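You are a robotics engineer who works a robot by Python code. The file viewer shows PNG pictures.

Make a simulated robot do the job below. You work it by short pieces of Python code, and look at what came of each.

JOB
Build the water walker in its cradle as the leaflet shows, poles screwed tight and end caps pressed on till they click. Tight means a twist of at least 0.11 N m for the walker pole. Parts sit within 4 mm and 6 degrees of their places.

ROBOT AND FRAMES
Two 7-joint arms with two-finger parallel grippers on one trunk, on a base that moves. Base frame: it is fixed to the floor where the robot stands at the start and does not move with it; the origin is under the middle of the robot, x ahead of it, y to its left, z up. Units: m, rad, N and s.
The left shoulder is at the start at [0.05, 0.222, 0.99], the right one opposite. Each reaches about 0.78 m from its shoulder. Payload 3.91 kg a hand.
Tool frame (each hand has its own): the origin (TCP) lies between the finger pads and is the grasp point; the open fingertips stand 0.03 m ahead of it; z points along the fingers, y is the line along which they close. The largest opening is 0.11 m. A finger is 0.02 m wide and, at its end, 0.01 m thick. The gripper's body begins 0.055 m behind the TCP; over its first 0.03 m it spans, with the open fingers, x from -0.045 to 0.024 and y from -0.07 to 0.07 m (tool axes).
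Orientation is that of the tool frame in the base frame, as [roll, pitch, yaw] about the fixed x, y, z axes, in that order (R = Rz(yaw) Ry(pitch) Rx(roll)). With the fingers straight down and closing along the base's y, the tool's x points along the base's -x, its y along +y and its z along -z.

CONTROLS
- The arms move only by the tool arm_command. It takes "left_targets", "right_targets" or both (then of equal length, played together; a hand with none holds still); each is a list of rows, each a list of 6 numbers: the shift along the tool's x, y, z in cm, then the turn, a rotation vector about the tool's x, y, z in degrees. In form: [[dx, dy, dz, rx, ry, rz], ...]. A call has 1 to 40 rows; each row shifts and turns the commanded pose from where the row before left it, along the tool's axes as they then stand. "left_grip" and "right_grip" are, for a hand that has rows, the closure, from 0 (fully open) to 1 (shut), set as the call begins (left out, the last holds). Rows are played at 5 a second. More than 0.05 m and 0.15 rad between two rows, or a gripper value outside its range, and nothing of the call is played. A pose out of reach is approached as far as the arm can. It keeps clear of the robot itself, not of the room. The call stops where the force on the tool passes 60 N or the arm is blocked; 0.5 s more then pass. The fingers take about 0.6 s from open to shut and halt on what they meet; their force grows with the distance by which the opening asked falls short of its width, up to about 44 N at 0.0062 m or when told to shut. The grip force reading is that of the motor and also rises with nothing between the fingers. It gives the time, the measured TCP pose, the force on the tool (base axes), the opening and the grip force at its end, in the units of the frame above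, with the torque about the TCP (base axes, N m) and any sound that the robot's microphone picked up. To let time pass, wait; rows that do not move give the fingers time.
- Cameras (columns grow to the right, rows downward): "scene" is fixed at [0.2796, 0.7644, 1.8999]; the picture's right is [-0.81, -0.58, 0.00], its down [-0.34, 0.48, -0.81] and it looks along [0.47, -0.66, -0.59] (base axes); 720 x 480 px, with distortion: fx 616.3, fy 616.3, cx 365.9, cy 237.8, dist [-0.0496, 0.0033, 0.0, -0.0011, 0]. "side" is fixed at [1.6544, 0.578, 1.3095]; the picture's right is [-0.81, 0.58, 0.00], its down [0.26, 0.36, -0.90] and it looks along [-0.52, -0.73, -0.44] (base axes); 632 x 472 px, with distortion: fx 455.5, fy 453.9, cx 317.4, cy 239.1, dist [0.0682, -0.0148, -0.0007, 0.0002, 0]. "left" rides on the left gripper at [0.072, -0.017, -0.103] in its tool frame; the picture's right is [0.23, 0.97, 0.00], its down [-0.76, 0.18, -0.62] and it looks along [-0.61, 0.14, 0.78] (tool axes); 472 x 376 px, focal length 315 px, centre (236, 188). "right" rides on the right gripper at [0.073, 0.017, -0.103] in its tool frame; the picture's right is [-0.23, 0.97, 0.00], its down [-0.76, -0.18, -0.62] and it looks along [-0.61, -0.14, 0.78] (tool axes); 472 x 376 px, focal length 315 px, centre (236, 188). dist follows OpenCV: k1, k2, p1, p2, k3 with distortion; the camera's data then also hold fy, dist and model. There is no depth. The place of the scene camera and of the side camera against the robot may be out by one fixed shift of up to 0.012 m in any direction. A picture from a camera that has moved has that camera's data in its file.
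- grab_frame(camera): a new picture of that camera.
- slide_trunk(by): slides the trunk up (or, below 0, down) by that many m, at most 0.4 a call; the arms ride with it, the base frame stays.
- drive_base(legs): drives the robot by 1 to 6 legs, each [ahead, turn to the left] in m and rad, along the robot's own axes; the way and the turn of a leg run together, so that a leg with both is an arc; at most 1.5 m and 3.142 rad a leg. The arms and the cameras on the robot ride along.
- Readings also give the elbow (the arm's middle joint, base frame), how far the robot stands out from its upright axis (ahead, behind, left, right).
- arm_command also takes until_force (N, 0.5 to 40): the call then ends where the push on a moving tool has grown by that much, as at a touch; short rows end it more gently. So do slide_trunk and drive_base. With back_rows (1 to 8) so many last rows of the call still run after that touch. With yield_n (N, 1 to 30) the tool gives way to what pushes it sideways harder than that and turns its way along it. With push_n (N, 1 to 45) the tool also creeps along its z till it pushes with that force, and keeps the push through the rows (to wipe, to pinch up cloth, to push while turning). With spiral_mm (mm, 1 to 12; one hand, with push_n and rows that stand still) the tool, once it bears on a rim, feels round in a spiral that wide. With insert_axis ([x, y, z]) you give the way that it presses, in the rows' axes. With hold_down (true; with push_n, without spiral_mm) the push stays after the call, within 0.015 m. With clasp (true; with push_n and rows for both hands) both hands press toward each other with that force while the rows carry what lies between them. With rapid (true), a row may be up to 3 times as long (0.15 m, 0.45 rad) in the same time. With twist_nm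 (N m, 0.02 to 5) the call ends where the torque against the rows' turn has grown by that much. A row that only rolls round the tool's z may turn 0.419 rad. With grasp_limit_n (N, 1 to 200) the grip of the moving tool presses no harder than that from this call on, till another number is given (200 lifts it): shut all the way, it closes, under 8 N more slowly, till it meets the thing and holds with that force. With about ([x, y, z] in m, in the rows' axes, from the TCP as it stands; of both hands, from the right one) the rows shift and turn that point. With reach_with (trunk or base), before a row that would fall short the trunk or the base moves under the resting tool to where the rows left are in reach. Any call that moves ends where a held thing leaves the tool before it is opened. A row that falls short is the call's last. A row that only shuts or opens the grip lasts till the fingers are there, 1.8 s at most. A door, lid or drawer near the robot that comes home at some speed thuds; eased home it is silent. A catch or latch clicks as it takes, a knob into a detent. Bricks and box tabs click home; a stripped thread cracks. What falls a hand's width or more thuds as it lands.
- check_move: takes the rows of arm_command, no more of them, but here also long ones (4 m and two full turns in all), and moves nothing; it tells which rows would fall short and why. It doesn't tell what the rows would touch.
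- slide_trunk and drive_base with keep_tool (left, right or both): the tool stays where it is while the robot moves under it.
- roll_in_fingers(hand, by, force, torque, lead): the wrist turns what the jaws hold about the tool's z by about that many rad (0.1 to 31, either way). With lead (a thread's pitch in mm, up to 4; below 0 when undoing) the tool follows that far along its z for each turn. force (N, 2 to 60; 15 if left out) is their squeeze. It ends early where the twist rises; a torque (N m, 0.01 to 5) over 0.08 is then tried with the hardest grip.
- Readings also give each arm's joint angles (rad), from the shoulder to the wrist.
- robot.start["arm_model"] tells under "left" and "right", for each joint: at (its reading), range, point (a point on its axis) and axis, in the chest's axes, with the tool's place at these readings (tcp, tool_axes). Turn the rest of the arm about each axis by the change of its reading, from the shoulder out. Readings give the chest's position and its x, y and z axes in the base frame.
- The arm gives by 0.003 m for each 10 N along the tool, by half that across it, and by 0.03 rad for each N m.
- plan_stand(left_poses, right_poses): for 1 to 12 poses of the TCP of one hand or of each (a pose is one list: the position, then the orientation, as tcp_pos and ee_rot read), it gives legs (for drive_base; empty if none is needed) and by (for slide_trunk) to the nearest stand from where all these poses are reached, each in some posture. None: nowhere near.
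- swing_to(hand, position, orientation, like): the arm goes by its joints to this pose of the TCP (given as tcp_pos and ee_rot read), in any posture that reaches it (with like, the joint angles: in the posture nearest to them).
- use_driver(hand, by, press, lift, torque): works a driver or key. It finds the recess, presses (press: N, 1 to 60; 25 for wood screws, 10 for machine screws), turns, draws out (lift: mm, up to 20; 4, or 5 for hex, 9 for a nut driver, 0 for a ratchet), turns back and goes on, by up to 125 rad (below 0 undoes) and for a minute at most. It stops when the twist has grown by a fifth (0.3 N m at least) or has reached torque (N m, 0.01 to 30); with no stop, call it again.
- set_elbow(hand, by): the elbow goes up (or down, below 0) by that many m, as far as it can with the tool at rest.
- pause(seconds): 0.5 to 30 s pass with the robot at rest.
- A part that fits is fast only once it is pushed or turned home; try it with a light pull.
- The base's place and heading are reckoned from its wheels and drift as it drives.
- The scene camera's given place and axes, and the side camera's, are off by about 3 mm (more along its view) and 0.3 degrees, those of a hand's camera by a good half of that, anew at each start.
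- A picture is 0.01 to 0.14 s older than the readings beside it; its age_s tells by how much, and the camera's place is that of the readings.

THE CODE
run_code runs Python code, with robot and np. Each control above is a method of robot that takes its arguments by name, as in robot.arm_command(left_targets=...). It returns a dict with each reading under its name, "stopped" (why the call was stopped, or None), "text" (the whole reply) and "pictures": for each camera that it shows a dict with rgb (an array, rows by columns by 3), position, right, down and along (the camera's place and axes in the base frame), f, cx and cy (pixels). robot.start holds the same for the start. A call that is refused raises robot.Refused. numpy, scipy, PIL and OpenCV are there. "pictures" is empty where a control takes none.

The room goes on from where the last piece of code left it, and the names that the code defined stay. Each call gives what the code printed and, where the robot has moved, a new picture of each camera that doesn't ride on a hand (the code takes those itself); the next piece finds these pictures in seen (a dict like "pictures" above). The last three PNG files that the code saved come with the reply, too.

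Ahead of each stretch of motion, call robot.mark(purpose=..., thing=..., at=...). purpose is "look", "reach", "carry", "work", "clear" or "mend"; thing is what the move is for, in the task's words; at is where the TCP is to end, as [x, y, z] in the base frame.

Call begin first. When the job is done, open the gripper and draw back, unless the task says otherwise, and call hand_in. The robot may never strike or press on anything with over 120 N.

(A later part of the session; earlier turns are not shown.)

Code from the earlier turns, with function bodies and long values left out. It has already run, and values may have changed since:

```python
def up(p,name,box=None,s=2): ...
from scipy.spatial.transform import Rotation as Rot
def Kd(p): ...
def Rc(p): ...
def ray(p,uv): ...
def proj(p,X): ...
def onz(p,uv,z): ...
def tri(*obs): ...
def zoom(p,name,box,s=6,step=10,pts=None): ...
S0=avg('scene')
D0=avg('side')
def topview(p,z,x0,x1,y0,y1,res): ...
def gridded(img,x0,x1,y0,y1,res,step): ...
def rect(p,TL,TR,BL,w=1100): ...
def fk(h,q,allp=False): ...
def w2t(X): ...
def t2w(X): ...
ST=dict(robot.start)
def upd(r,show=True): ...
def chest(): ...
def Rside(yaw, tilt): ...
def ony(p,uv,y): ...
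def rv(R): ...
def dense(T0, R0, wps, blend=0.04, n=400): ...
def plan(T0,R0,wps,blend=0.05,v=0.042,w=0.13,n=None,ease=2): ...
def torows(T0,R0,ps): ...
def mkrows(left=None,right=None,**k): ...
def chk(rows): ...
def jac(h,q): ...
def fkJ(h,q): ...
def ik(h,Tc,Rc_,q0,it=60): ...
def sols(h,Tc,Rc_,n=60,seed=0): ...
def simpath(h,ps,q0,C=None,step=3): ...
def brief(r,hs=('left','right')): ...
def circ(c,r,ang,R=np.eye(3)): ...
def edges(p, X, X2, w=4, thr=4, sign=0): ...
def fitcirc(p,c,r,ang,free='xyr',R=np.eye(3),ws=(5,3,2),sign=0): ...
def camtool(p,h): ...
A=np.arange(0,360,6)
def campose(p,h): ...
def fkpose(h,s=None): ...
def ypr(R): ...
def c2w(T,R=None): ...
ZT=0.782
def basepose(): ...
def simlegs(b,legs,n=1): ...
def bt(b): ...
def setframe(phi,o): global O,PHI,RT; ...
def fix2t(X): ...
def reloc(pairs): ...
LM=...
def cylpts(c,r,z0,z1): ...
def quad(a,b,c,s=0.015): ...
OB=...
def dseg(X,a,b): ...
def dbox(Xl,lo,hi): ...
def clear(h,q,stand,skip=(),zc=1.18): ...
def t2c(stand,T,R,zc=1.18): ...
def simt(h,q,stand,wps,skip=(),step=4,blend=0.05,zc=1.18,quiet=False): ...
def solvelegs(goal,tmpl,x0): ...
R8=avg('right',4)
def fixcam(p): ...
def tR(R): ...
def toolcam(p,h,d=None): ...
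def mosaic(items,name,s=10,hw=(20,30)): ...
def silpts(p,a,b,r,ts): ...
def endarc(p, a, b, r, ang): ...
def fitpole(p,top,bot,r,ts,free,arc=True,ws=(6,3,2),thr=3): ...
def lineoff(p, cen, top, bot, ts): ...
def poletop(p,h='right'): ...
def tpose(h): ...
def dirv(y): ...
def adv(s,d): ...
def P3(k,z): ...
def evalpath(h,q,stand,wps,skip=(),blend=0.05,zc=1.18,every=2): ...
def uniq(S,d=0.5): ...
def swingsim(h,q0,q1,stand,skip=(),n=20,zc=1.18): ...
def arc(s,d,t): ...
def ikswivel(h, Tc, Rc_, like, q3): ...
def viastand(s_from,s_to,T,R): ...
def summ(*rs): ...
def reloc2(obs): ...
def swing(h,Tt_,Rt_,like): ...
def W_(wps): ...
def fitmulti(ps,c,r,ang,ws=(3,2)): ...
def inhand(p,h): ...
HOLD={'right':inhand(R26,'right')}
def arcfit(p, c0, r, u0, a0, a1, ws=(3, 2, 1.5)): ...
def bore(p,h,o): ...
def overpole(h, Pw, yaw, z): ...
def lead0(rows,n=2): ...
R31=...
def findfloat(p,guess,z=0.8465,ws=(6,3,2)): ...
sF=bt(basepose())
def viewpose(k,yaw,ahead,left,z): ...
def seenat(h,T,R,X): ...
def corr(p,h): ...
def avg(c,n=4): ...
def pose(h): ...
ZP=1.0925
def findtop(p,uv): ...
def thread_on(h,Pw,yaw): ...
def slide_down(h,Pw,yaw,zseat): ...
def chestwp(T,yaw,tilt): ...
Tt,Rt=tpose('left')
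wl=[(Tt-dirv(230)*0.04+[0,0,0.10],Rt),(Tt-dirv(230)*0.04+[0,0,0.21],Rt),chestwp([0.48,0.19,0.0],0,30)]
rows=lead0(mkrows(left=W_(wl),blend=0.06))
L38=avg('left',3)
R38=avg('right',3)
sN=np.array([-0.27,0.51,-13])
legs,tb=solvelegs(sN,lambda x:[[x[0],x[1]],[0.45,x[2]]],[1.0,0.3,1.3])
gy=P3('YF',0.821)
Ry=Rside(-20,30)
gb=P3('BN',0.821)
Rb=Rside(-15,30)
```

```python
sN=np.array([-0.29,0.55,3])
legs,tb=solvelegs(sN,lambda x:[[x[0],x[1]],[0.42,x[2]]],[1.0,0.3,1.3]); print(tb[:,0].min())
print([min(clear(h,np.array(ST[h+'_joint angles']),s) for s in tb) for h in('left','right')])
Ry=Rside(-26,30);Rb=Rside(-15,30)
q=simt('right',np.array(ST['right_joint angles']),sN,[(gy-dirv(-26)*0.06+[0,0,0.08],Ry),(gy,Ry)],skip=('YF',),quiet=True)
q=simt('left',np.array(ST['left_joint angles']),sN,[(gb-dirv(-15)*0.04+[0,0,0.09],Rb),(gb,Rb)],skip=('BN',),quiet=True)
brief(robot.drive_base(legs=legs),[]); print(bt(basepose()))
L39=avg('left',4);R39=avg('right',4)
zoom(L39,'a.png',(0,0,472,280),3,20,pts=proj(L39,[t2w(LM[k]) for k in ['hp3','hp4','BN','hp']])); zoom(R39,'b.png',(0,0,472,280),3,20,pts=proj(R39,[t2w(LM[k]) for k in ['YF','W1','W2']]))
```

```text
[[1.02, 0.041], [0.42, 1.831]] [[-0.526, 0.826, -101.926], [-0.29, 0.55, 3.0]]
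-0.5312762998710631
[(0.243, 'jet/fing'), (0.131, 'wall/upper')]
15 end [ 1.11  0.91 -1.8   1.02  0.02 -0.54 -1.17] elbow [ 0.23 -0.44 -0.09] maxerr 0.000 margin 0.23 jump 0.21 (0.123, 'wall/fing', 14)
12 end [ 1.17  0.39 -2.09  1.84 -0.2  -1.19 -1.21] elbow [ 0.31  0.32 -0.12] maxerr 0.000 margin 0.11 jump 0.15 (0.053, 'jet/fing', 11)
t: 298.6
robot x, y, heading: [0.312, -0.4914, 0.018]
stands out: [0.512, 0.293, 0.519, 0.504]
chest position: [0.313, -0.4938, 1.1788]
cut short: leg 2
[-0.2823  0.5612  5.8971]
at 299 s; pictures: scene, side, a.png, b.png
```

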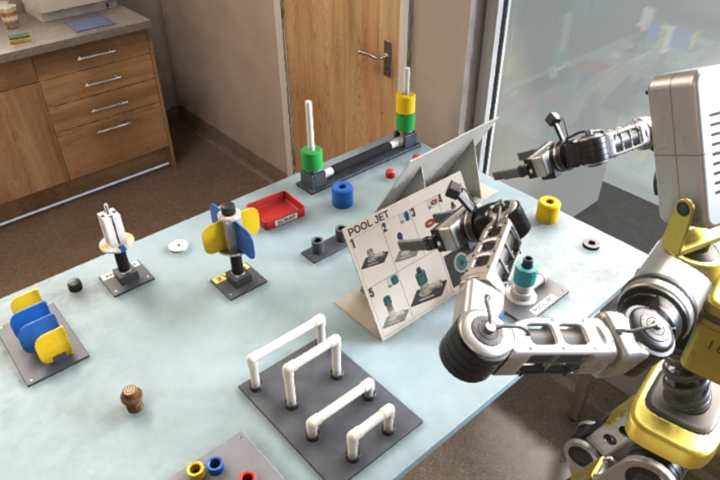

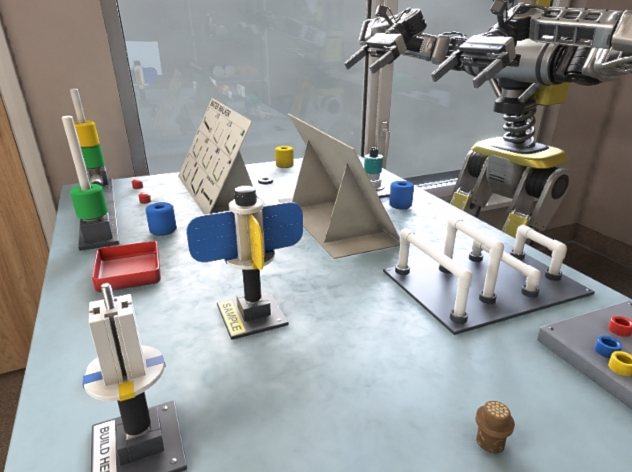

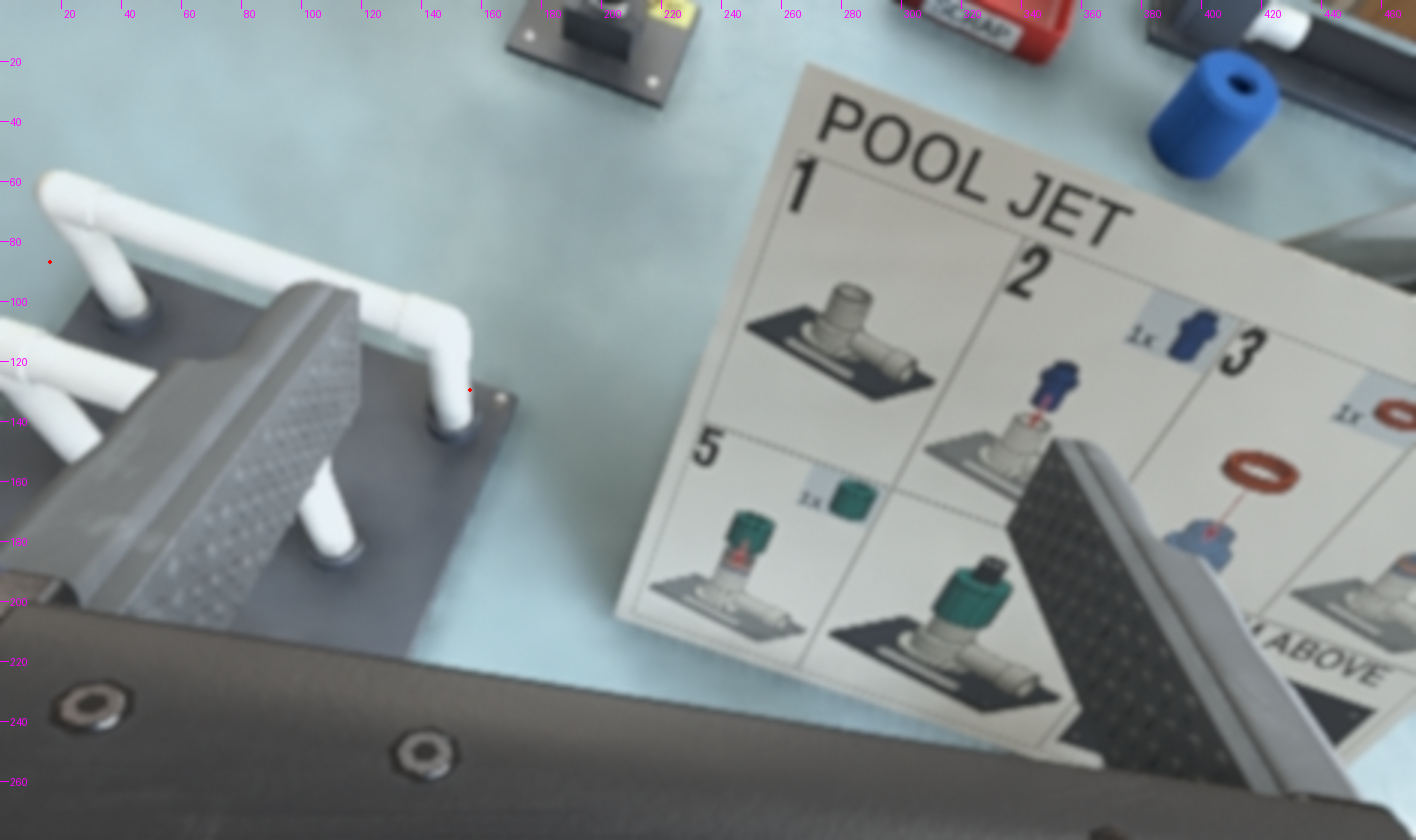

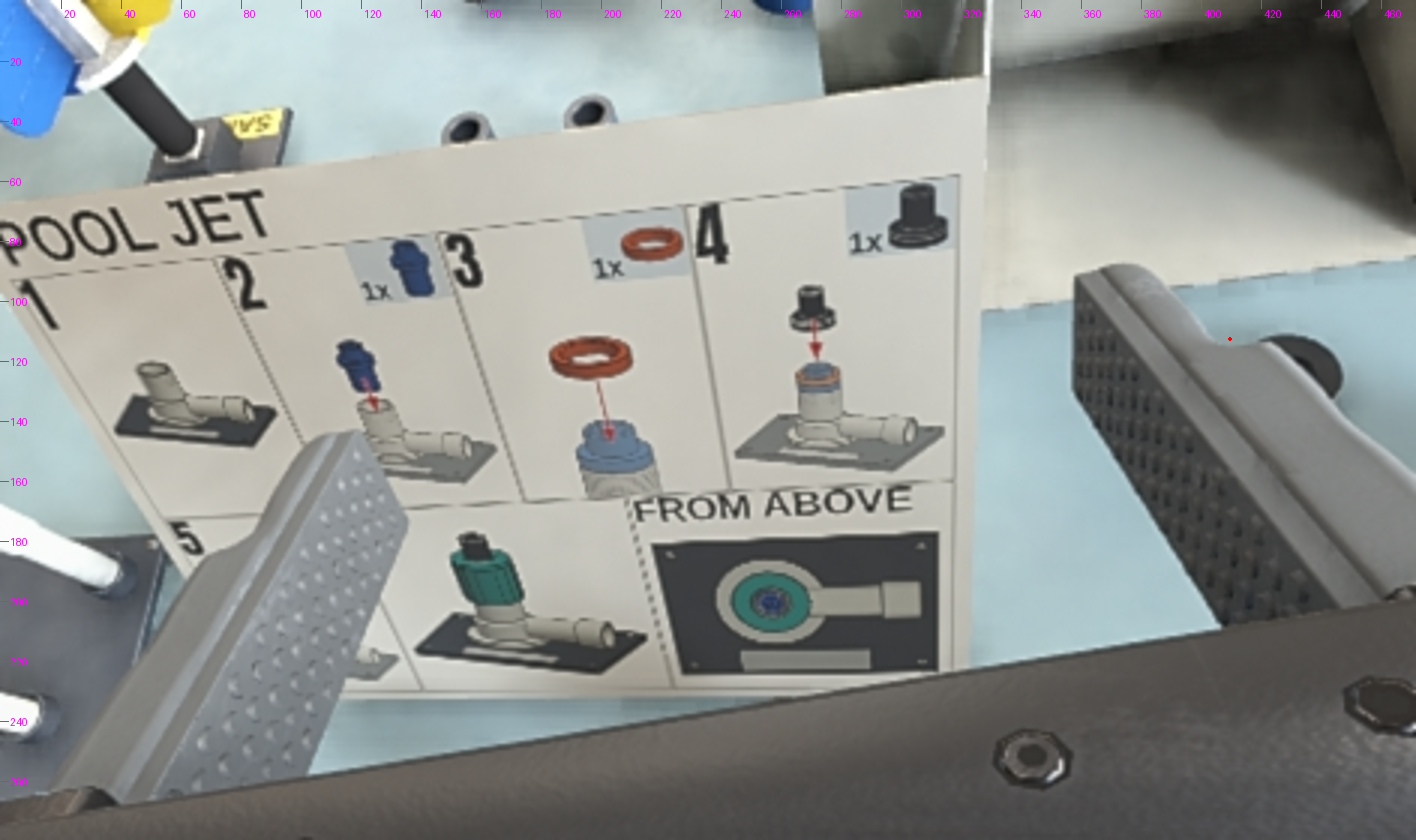

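```python
LM['sp4']=np.array([0.676,0.908,0.786])
reloc2([(L39,(172.5,132),LM['hp3']),(L39,(413.5,27.5),LM['B1']),(L39,(167.5,15),LM['sp1']),(L39,(220,34),LM['sp4']),(R39,(155,42.5),P3('P1',0.83)),(R39,(196,36.5),P3('P2',0.83)),(R39,(54,178),LM['hp3']),(R39,(96.5,35),LM['sp3'])])
sN=bt(basepose())
LM['jTL']=w2t(onz(L39,(268.5,20.5),1.044));LM['jTR']=w2t(onz(R39,(329,25.5),1.044));LM['jBL']=w2t(onz(L39,(204,205),0.785)); print(LM['jTL'],LM['jTR'],LM['jBL'])
wr=[(gy-dirv(-26)*0.07+[0,0,0.2],Ry),(gy-dirv(-26)*0.06+[0,0,0.08],Ry)]; wl=[(gb-dirv(-15)*0.05+[0,0,0.2],Rb),(gb-dirv(-15)*0.05+[0,0,0.08],Rb)]
q=simt('right',np.array(ST['right_joint angles']),sN,wr+[(gy,Ry)],skip=('YF',),quiet=True)
q=simt('left',np.array(ST['left_joint angles']),sN,wl+[(gb,Rb)],skip=('BN',),quiet=True)
rows=mkrows(right=W_(wr),left=W_(wl),blend=0.1)
robot.mark(purpose='reach',thing='yellow float and blue float',at=t2w(gy).tolist())
if chk(mkrows(right=W_(wr+[(gy,Ry)]),left=W_(wl+[(gb,Rb)]),blend=0.1)):
    brief(robot.arm_command(**rows))
    L40=avg('left',4);R40=avg('right',4)
    fy=findfloat(R40,t2w(gy),ws=(10,4,2)); fb=findfloat(L40,t2w(gb),ws=(10,4,2)); print(fy,w2t(fy[0][:3]),fb,w2t(fb[0][:3]))
    zoom(L40,'a.png',(0,0,472,280),2,20,pts=proj(L40,circ(fb[0][:3],0.0116,A))); zoom(R40,'b.png',(0,0,472,280),2,20,pts=proj(R40,circ(fy[0][:3],0.0116,A)))
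```

```text
res [-0.6 -0.5  0.2 -0.5 -0.1 -1.4 -0.4 -1.   0.6  1.1  0.4  1.3  2.4 -0.2 -0.6  1.4] shift [-0.0082  0.0018 -0.0407] base [-0.2739  0.5604  8.2304]
[0.4432 0.8225 1.044 ] [0.4371 0.402  1.044 ] [0.292  0.8239 0.785 ]
17 end [ 1.14  1.1  -1.92  1.17 -0.07 -0.58 -0.98] elbow [ 0.19 -0.48 -0.07] maxerr 0.000 margin 0.19 jump 0.19 (0.123, 'wall/fing', 16)
14 end [ 1.21  0.25 -2.16  1.81 -0.16 -1.2  -1.18] elbow [ 0.32  0.28 -0.11] maxerr 0.000 margin 0.07 jump 0.15 (0.053, 'jet/fing', 13)
17 rows: every row is in reach
t: 302.1
left_tcp_pos: [0.693, -0.4958, 0.8982]
left_ee_rot: [-3.136, -1.048, -0.39]
left_contact_force: [0.2, 0.9, 0.1]
left_moment: [0.03, 0.03, 0.01]
left_grip_width: 0.1097
left_grasp_force: 0.1
left_joint angles: [1.318, 0.346, -2.101, 2.173, -0.073, -1.422, -1.271]
left_elbow: [0.6322, -0.1815, 1.0973]
right_tcp_pos: [0.8096, -1.0257, 0.8998]
right_ee_rot: [-3.136, -1.049, -0.582]
right_contact_force: [0.7, -0.5, -0.3]
right_moment: [0.04, -0.04, 0.01]
right_grip_width: 0.1101
right_grasp_force: 0.1
right_joint angles: [1.285, 1.393, -1.874, 1.688, 0.059, -0.792, -1.248]
right_elbow: [0.439, -1.0021, 1.1546]
left joints allow a turn about the tool's z of: [2.443, -4.189]
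right joints allow a turn about the tool's z of: [4.363, -1.92]
robot x, y, heading: [0.3121, -0.4914, 0.018]
stands out: [0.548, 0.293, 0.373, 0.613]
chest position: [0.3133, -0.4938, 1.1791]
(array([ 0.8562, -1.0614,  0.8465,  0.0116]), 0.02, 60) [0.3357 0.0648 0.8465] (array([ 0.7364, -0.5145,  0.8465,  0.0116]), 0.34, 60) [0.1488 0.5925 0.8465]
at 302 s; pictures: scene, side, a.png, b.png
```

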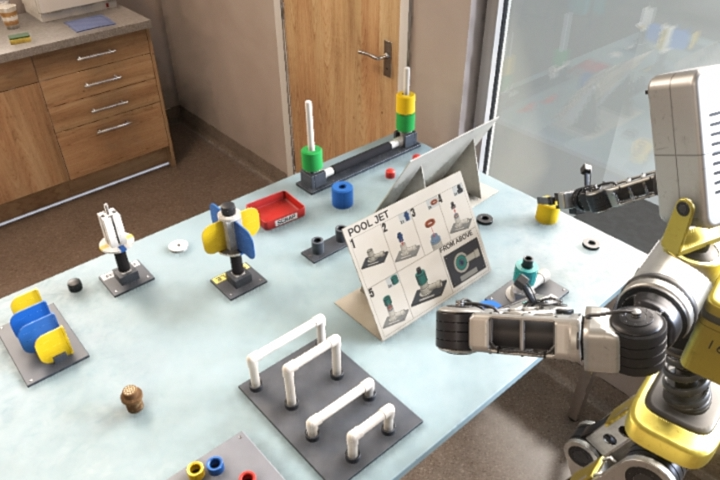

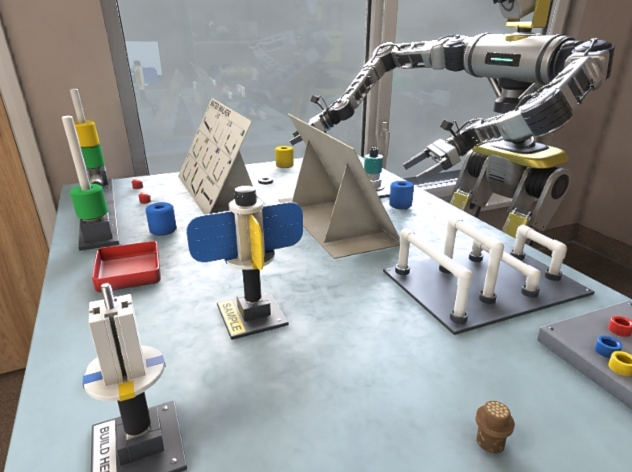

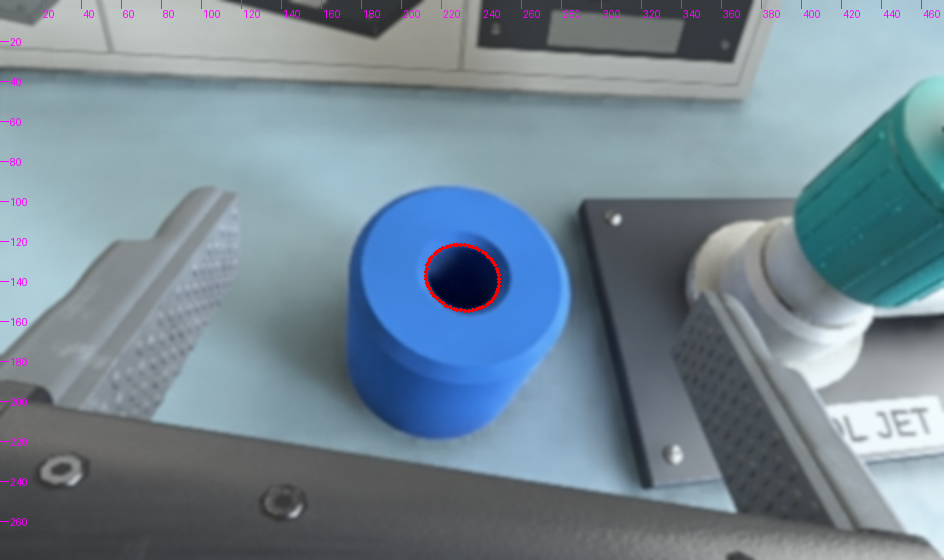

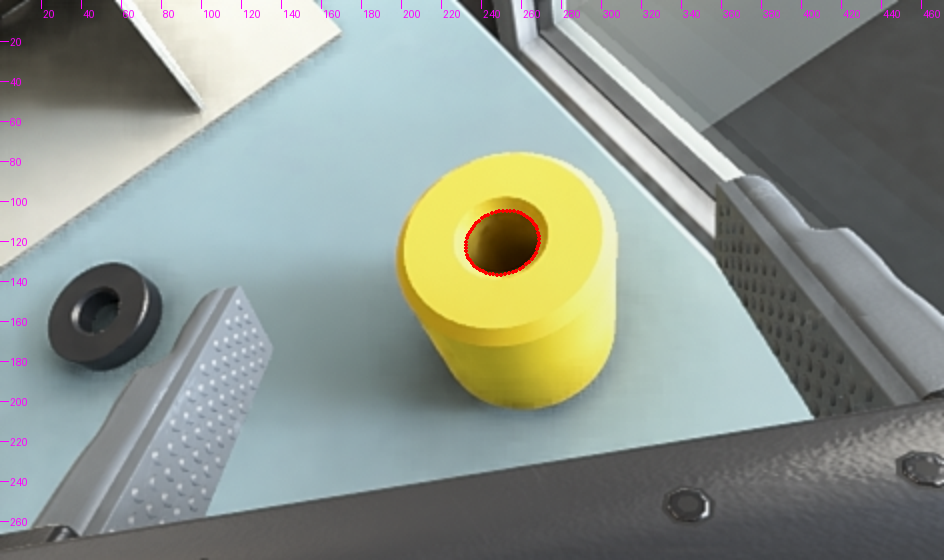

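```python
gy=np.r_[w2t(fy[0][:3])[:2],0.821]; gb=np.r_[w2t(fb[0][:3])[:2],0.822]
rows=mkrows(right=W_([(gy,Ry)]),left=W_([(gb,Rb)]),v=0.028)
if chk(rows):
    r=upd(robot.arm_command(**rows),False); print(r['stopped'],ST['left_contact_force'],ST['right_contact_force'])
    if not r['stopped']:
        brief(robot.arm_command(left_targets=[[0]*6],right_targets=[[0]*6],left_grip=1,right_grip=1,grasp_limit_n=25))
        L41=avg('left',4);R41=avg('right',4); HOLD['left']=inhand(L41,'left'); HOLD['right']=inhand(R41,'right')
        up(np.hstack([L41['rgb'],R41['rgb']]),'a.png',s=1.5)
for z in(0.79,0.794): 
    w=fitcirc(R40,onz(R40,(48,155),z),0.025,A,ws=(3,2,1.5)); print(w,w2t(w[0][:3]),fitcirc(R40,w[0][:3],0.0115,A,ws=(2,1.5)))
print('leaflet foot',w2t(onz(R40,(169,15.5),0.784)),w2t(onz(R40,(0,135),0.784)),w2t(onz(R40,(100,55),0.784)))
zoom(R40,'b.png',(10,115,100,200),9,5)
```

```text
6 rows: every row is in reach
None [0.6, 0.1, 0.4] [-0.1, 0.1, -0.2]
t: 306.1
left_tcp_pos: [0.7373, -0.5144, 0.8237]
left_ee_rot: [3.134, -1.044, -0.377]
left_contact_force: [-0.1, -0.3, 0.0]
left_mean force: [0.07, 0.03, 0.16]
left_moment: [0.04, 0.0, -0.01]
left_grip_width: 0.0682
left_grasp_force: 21.5
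left_joint angles: [1.208, 0.251, -2.142, 1.824, -0.157, -1.21, -1.189]
left_elbow: [0.6292, -0.2087, 1.066]
right_tcp_pos: [0.8563, -1.0645, 0.8211]
right_ee_rot: [3.131, -1.048, -0.572]
right_contact_force: [0.3, 0.2, -0.4]
right_mean force: [-0.05, -0.09, 0.04]
right_moment: [-0.02, 0.05, 0.0]
right_grip_width: 0.0668
right_grasp_force: 21.8
right_joint angles: [1.108, 1.112, -1.864, 1.173, -0.068, -0.569, -1.019]
right_elbow: [0.5024, -0.9716, 1.1054]
left joints allow a turn about the tool's z of: [2.269, -4.014]
right joints allow a turn about the tool's z of: [6.283, -2.443]
robot x, y, heading: [0.3121, -0.4914, 0.018]
stands out: [0.583, 0.293, 0.343, 0.635]
chest position: [0.3133, -0.4938, 1.1786]
in hand (array([ 0.7392, -0.5166,  0.8463,  0.0116]), 0.19, 60) offset [ 0.0012 -0.0005  0.0229]
in hand (array([ 0.8546, -1.0631,  0.8479,  0.0116]), 0.02, 60) offset [-0.0021  0.0007  0.0268]
(array([ 1.0029, -0.9222,  0.79  ,  0.0262]), 0.18, 60) [0.464  0.2212 0.79  ] (array([ 1.0025, -0.9229,  0.79  ,  0.011 ]), 0.2, 60)
(array([ 0.9985, -0.9237,  0.794 ,  0.0258]), 0.22, 60) [0.4598 0.2191 0.794 ] (array([ 0.998 , -0.9244,  0.794 ,  0.0108]), 0.2, 60)
leaflet foot [0.5419 0.0468 0.784 ] [0.5302 0.2631 0.784 ] [0.5492 0.1319 0.784 ]
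at 306 s; pictures: scene, side, a.png, b.png
```

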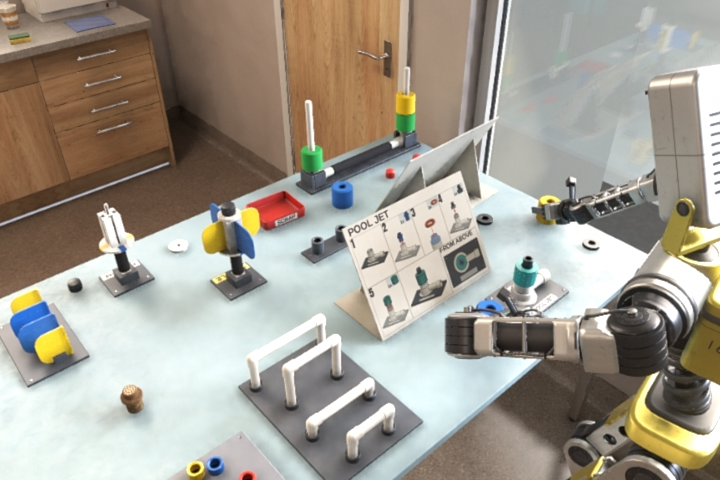

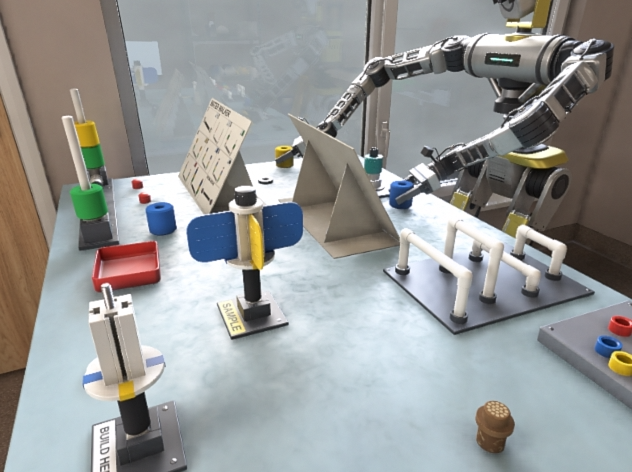

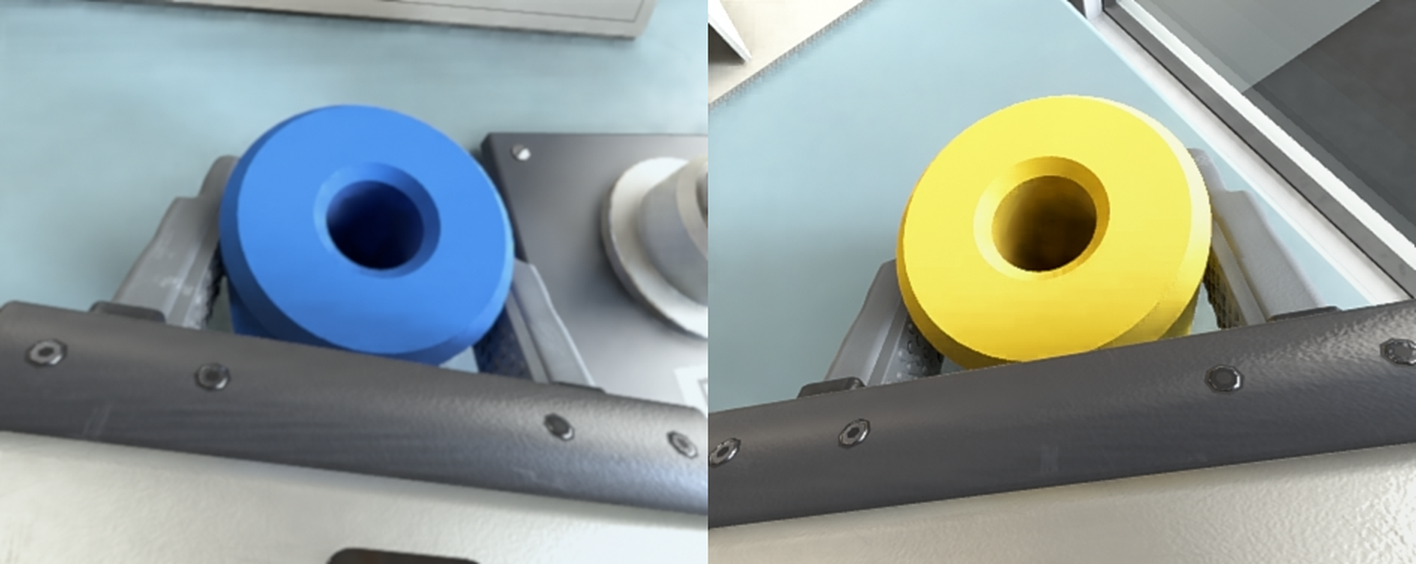

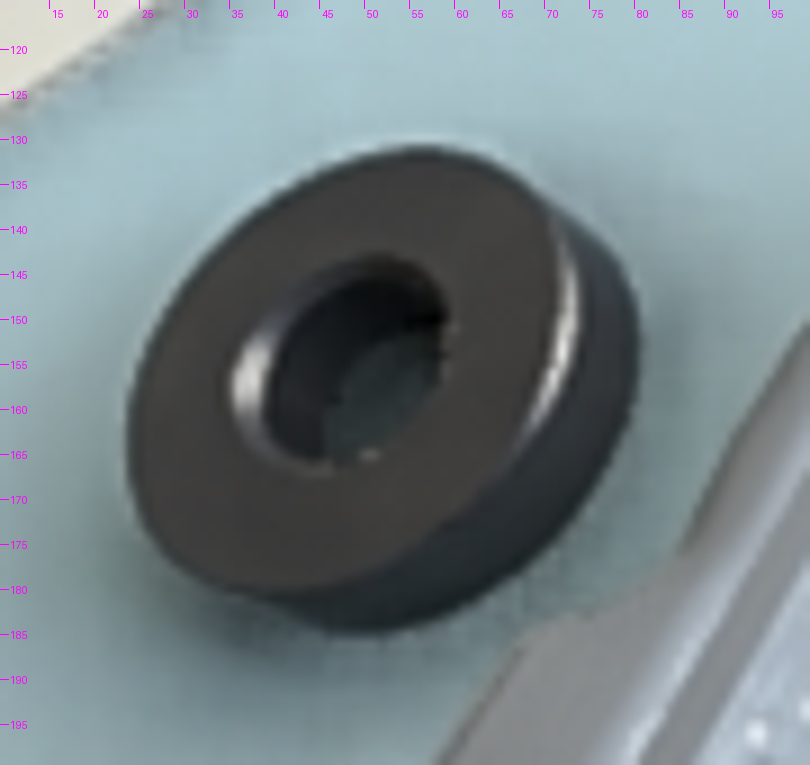

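```python
OB.pop('YF');OB.pop('BN'); LM['W1']=np.array([0.462,0.220,0.793])
wr=[(gy+[-0.01,0,0.15],Ry),(gy+[-0.10,0.12,0.33],None),chestwp([0.42,-0.03,-0.01],20,30)]
wl=[(gb+[0,0.01,0.13],Rb),chestwp([0.44,0.35,0.01],26,30)]
q=simt('right',np.array(ST['right_joint angles']),sN,wr,quiet=True,blend=0.1)
q=simt('left',np.array(ST['left_joint angles']),sN,wl,quiet=True,blend=0.1)
rows=mkrows(right=W_(wr),left=W_(wl),blend=0.1)
legs=[[-0.08,1.56],[1.0,0],[1.17,-1.70],[0.62,0],[1.08,-1.5]]
tb=np.array([bt(b) for b in simlegs(basepose(),legs,10)]); print(tb[9::10])
for c in [(0,1.68),(1.1,1.68)]: print(np.linalg.norm(tb[:,:2]-c,axis=1).min())
robot.mark(purpose='carry',thing='yellow float and blue float',at=t2w(P3('N',0.963)).tolist())
if chk(rows):
    r=brief(robot.arm_command(**rows))
    if not r['stopped']:
        brief(robot.drive_base(legs=legs),[]); print(bt(basepose()))
        L42=avg('left',3);R42=avg('right',3)
        zoom(L42,'a.png',(0,0,472,280),2,20); zoom(R42,'b.png',(0,0,472,280),3,20,pts=proj(R42,[t2w(LM[k]) for k in ['bp1','bp2','bp3','sp2','sp3','N']]))
```

```text
21 end [ 1.88  0.6  -1.51  2.33  0.87 -1.41 -1.66] elbow [ 0.29 -0.37  0.08] maxerr 0.000 margin 0.05 jump 0.16 (0.117, 'wall/fing', 0)
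16 end [ 2.11  1.34 -1.72  2.32  0.89 -1.58 -1.78] elbow [0.13 0.51 0.04] maxerr 0.000 margin 0.02 jump 0.11 (0.052, 'jet/fing', 0)
[[ -0.3171   0.5029  97.629 ]
 [ -0.4498   1.494   97.629 ]
 [  0.2296   2.2736   0.2262]
 [  0.8496   2.2761   0.2262]
 [  1.5704   1.6098 -85.7174]]
0.43741318514839356
0.44398062525713866
21 rows: every row is in reach
t: 310.8
left_tcp_pos: [0.746, -0.1345, 1.1886]
left_ee_rot: [-3.132, -1.043, 0.462]
left_contact_force: [-0.2, -0.3, -0.8]
left_moment: [0.03, 0.01, -0.01]
left_grip_width: 0.0682
left_grasp_force: 21.7
left_joint angles: [2.087, 1.339, -1.689, 2.32, 0.89, -1.58, -1.799]
left_elbow: [0.4275, 0.0157, 1.2192]
right_tcp_pos: [0.7323, -0.5179, 1.1726]
right_ee_rot: [-3.134, -1.047, 0.367]
right_contact_force: [-0.1, 0.2, -0.4]
right_moment: [0.0, 0.02, 0.0]
right_grip_width: 0.0668
right_grasp_force: 22.1
right_joint angles: [1.906, 0.611, -1.518, 2.332, 0.899, -1.391, -1.658]
right_elbow: [0.6103, -0.8647, 1.2661]
left joints allow a turn about the tool's z of: [1.222, -4.887]
right joints allow a turn about the tool's z of: [5.411, -2.269]
robot x, y, heading: [0.3121, -0.4914, 0.018]
stands out: [0.487, 0.293, 0.57, 0.435]
chest position: [0.3133, -0.4938, 1.1791]
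t: 333.6
robot x, y, heading: [2.305, 0.3872, -1.523]
stands out: [0.487, 0.293, 0.57, 0.434]
chest position: [2.3035, 0.3893, 1.1789]
cut short: leg 3, 5
[  1.5913   1.6843 -80.2044]
at 334 s; pictures: scene, side, a.png, b.png
```

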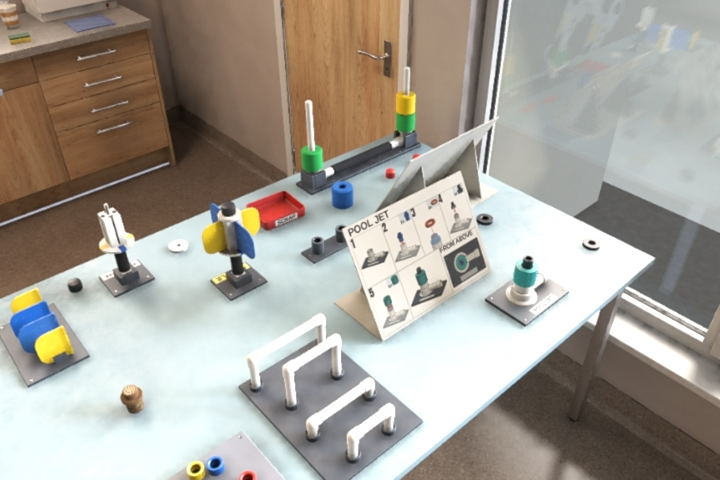

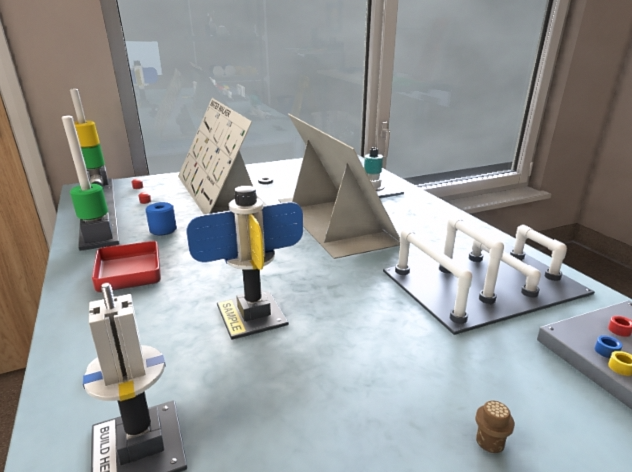

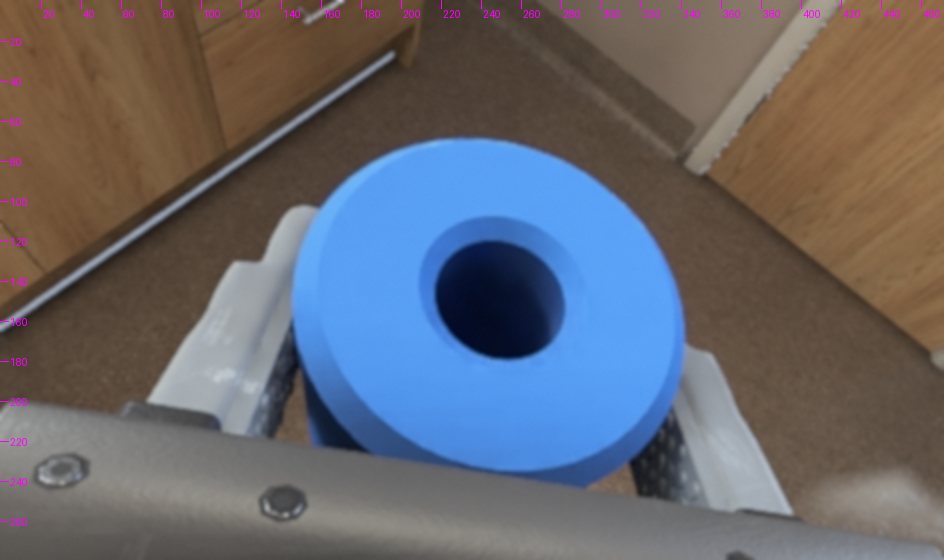

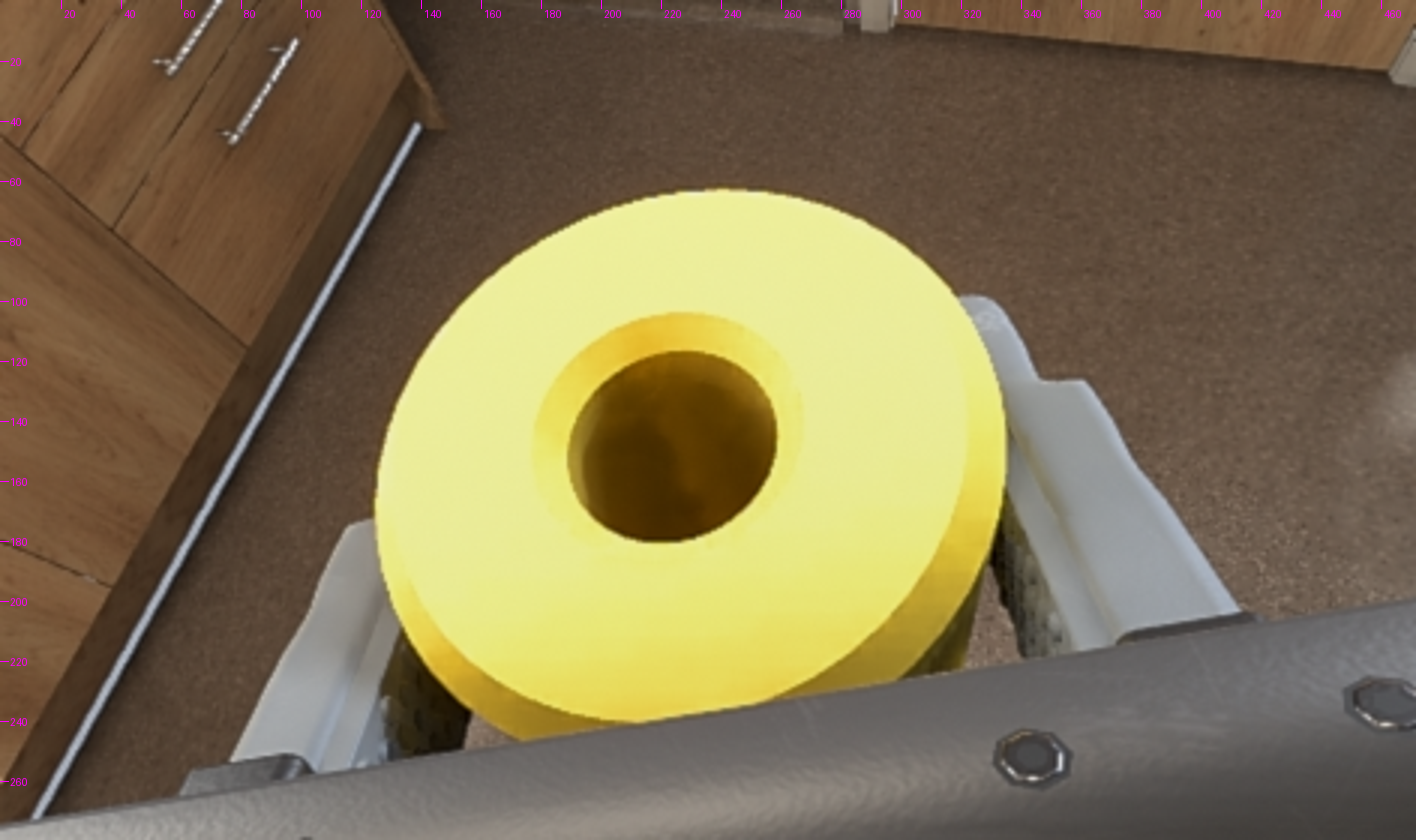

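```python
def old2t(X,bodo,btab):
    d=np.array(X)-[bodo[0],bodo[1],0]; return Rot.from_euler('z',np.radians(btab[2])-bodo[2]).apply(d)+[btab[0],btab[1],0]
b8=(2.0647,-0.2921,np.radians(-88.5957-8.99)); t8=(1.4009,0.8944,-88.5957)
LM['fr1']=old2t(onz(R8,(285,136.5),0),b8,t8); LM['fr2']=old2t(onz(R8,(463.5,100.5),0),b8,t8); LM['cab']=fix2t(onz(S0,(175,166),0.007)); print(LM['fr1'],LM['fr2'],LM['cab'])
reloc2([(R42,(463,26.5),LM['fr1']),(R42,(297,10),LM['fr2']),(L42,(350,86.5),LM['fr2']),(R42,(146,42),LM['cab']),(L42,(204,33.5),LM['cab'])])
sF=np.array([1.41,0.645,-180])
legs,tb=solvelegs(sF,lambda x:[[x[0],x[1]],[0.36,x[2]]],[0.8,-0.1,-1.5]); print(tb[::2].round(2))
print([min(clear(h,np.array(ST[h+'_joint angles']),s) for s in tb) for h in('left','right')])
```

```text
[ 1.2143 -0.1019  0.    ] [ 2.008  -0.0839 -0.    ] [ 2.7949  0.2274 -0.    ]
res [ 0.8 -2.3 -1.6  3.2 -2.4  1.6  2.8  0.4  1.1 -2.6] shift [-0.0064 -0.0257  0.0578] base [  1.5959   1.7104 -83.5185]
[[0.839, -0.12], [0.36, -1.563]] [[1.64, 0.874, -90.418], [1.41, 0.645, -180.0]]
[[   1.6     1.63  -84.21]
 [   1.62    1.46  -85.59]
 [   1.63    1.29  -86.97]
 [   1.64    1.13  -88.35]
 [   1.64    0.96  -89.73]
 [   1.64    0.84  -99.38]
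 [   1.61    0.77 -117.29]
 [   1.57    0.71 -135.21]
 [   1.51    0.67 -153.13]
 [   1.45    0.65 -171.04]]
[(0.143, 'pN/body'), (0.084, 'pN/fing')]
at 334 s; pictures: none, as the robot has not moved
```

```python
brief(robot.drive_base(legs=legs),[]); print(bt(basepose()))
L43=avg('left',4);R43=avg('right',4)
zoom(L43,'a.png',(0,0,472,280),3,20,pts=proj(L43,[t2w(P3('W',0.993)),t2w(P3('P2',0.83))])); zoom(R43,'b.png',(0,0,472,280),3,20,pts=proj(R43,[t2w(P3('N',ZP)),t2w(LM['C1']),t2w(LM['C2']),t2w(P3('P2',0.83)),t2w(P3('P1',0.83))]))
```

```text
t: 341.8
robot x, y, heading: [2.0453, -0.6467, 3.136]
stands out: [0.487, 0.293, 0.57, 0.434]
chest position: [2.0463, -0.6475, 1.18]
cut short: leg 2
[  1.4086   0.6587 183.5527]
at 342 s; pictures: scene, side, a.png, b.png
```

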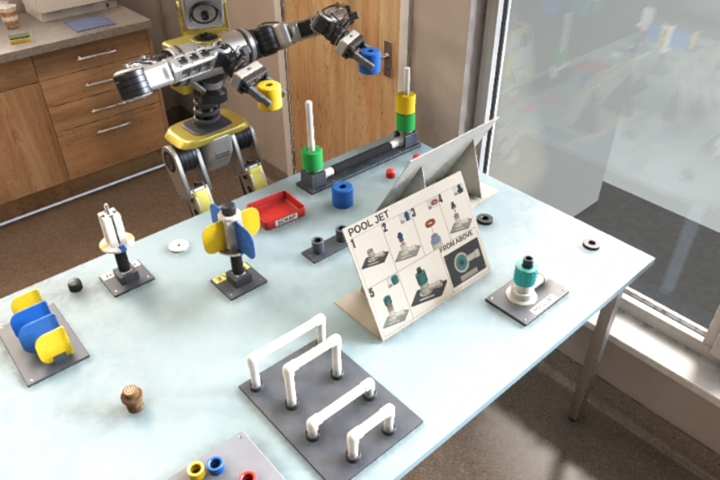

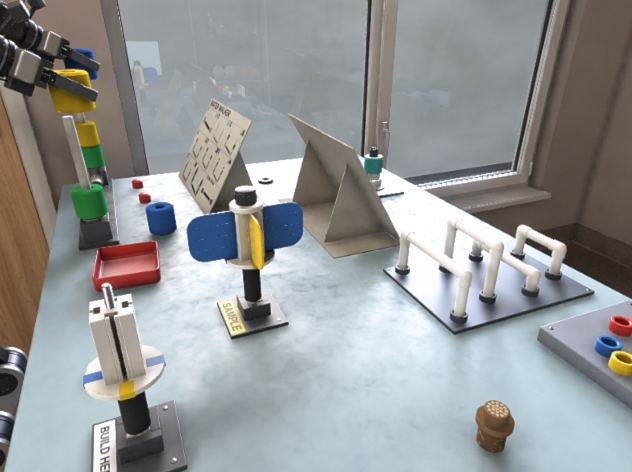

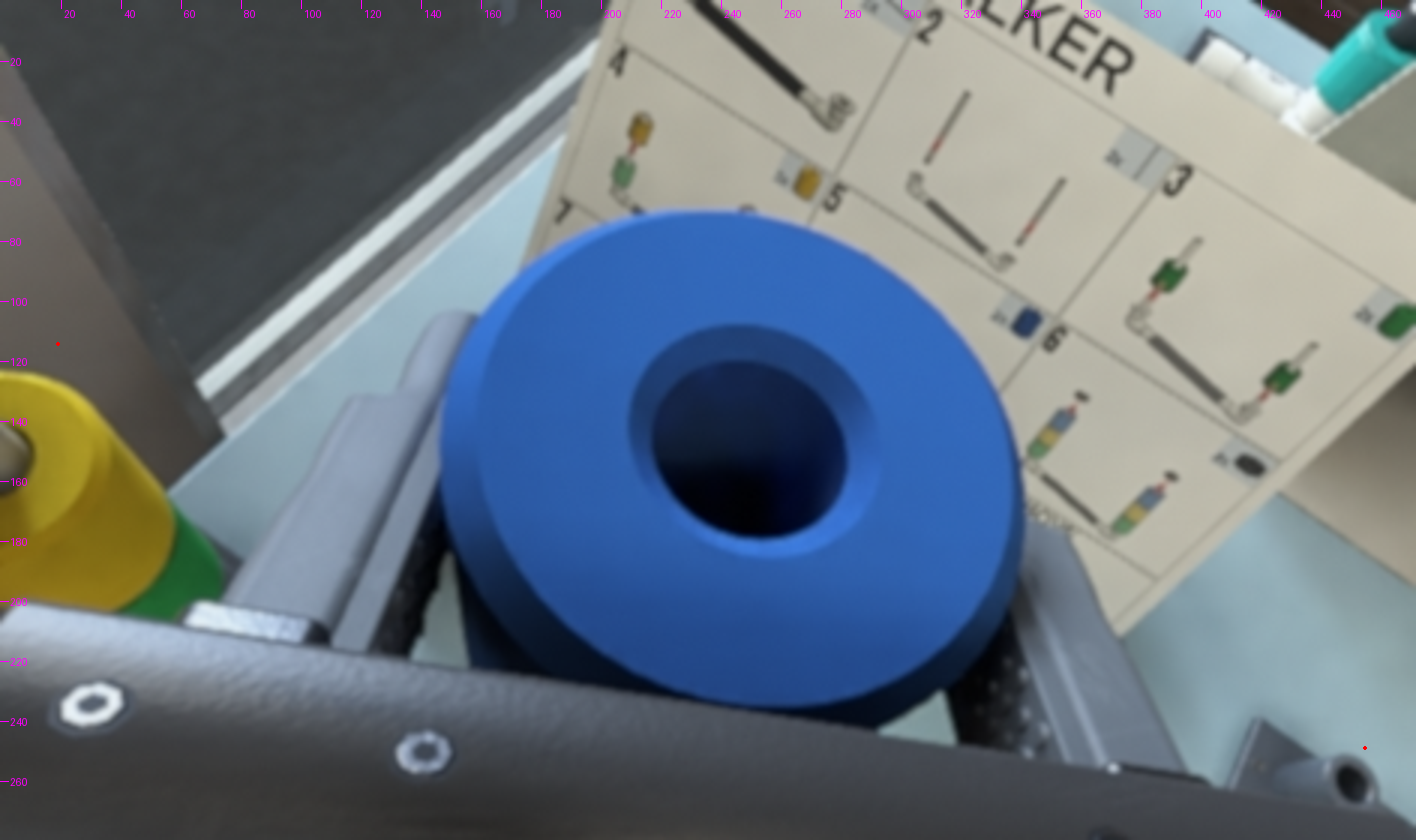

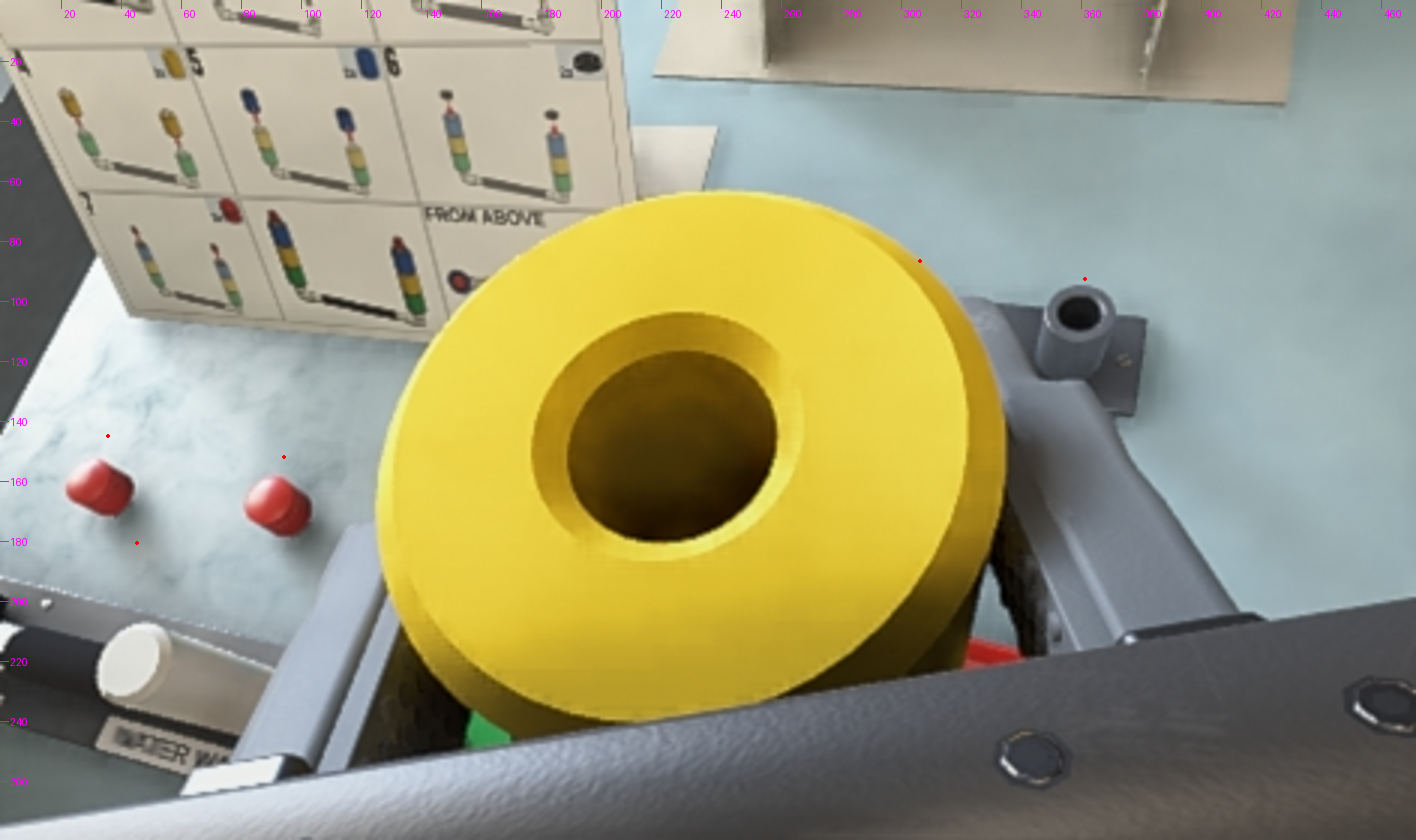

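```python
reloc2([(R43,(43.5,220),P3('N',ZP)),(R43,(359,103.5),P3('P1',0.832)),(L43,(449.5,260),P3('P2',0.832)),(L43,(-2,151),P3('W',0.991))])
sF=bt(basepose()); PN=findtop(R43,(43.5,220))
for h,p in(('right',R43),('left',L43)):
    b=bore(p,h,HOLD[h]['o']); print(HOLD[h]['o'],b); HOLD[h]['o']=b[0][:3]
q=simt('right',np.array(ST['right_joint angles']),sF,[(P3('N',1.15),Rside(212,30)),(P3('N',0.96),Rside(212,30))],skip=('pN','sN','fN'),quiet=True)
robot.mark(purpose='carry',thing='yellow float',at=[PN[0],PN[1],0.963])
if thread_on('right',PN,212): print(slide_down('right',PN,212,0.923))
R44=avg('right',3); zoom(R44,'a.png',(0,0,472,280),2,20)
```

```text
res [-0.8 -1.9  3.  -0.7  3.8  1.2 -3.3 -0.3] shift [0.0242 0.0251 0.0307] base [  1.3854   0.6328 181.7909]
top (array([ 1.6533, -0.7742,  1.0925,  0.0087]), 0.11, 59) [0.9972 0.492  1.0925]
[ 0.0222  0.0007 -0.0152] (array([ 0.0222,  0.0007, -0.0152,  0.0116]), 0.01, 60)
[ 0.0204  0.0001 -0.0103] (array([ 0.0206,  0.    , -0.0104,  0.0116]), 0.19, 60)
11 end [ 1.51  0.01 -1.97  1.97  0.26 -1.32 -1.31] elbow [ 0.35 -0.21 -0.02] maxerr 0.000 margin 0.20 jump 0.12 (0.118, 'B1/fing', 10)
8 rows: every row is in reach
over [ 0.0028 -0.0006  0.0023] None
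t: 345.8
right_tcp_pos: [1.6479, -0.7746, 1.1087]
right_ee_rot: [3.119, -1.045, -2.598]
right_contact_force: [0.7, -1.1, -0.8]
right_moment: [0.0, 0.0, -0.01]
right_grip_width: 0.0668
right_grasp_force: 21.2
right_joint angles: [1.796, 0.075, -1.646, 2.044, 0.684, -1.367, -1.525]
right_elbow: [1.7065, -0.4178, 1.2444]
right joints allow a turn about the tool's z of: [4.014, -2.269]
robot x, y, heading: [2.0451, -0.6467, 3.136]
stands out: [0.487, 0.293, 0.57, 0.293]
chest position: [2.0458, -0.6475, 1.179]
on [-0.0043  0.001  -0.001 ]
9 rows: every row is in reach
down [-0.0002  0.0016 -0.0005] [-4.9, -0.6, 1.7] None
t: 349.2
right_tcp_pos: [1.6515, -0.7778, 0.9622]
right_ee_rot: [3.134, -1.055, -2.61]
right_contact_force: [-4.5, 0.5, 1.4]
right_moment: [0.01, 0.14, -0.01]
right_grip_width: 0.0668
right_grasp_force: 21.5
right_joint angles: [1.518, 0.009, -1.96, 1.967, 0.26, -1.33, -1.323]
right_elbow: [1.6991, -0.4412, 1.1556]
right joints allow a turn about the tool's z of: [3.316, -1.745]
robot x, y, heading: [2.0451, -0.6467, 3.136]
stands out: [0.487, 0.293, 0.57, 0.293]
chest position: [2.0456, -0.6475, 1.1789]
stopped in row 4 (right hand): the force on the tool changed by as much as was asked; the commanded pose now lies on the row's line, as far along as the tool got
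seat 0.9246859381803637
True
at 349 s; pictures: scene, side, a.png
```

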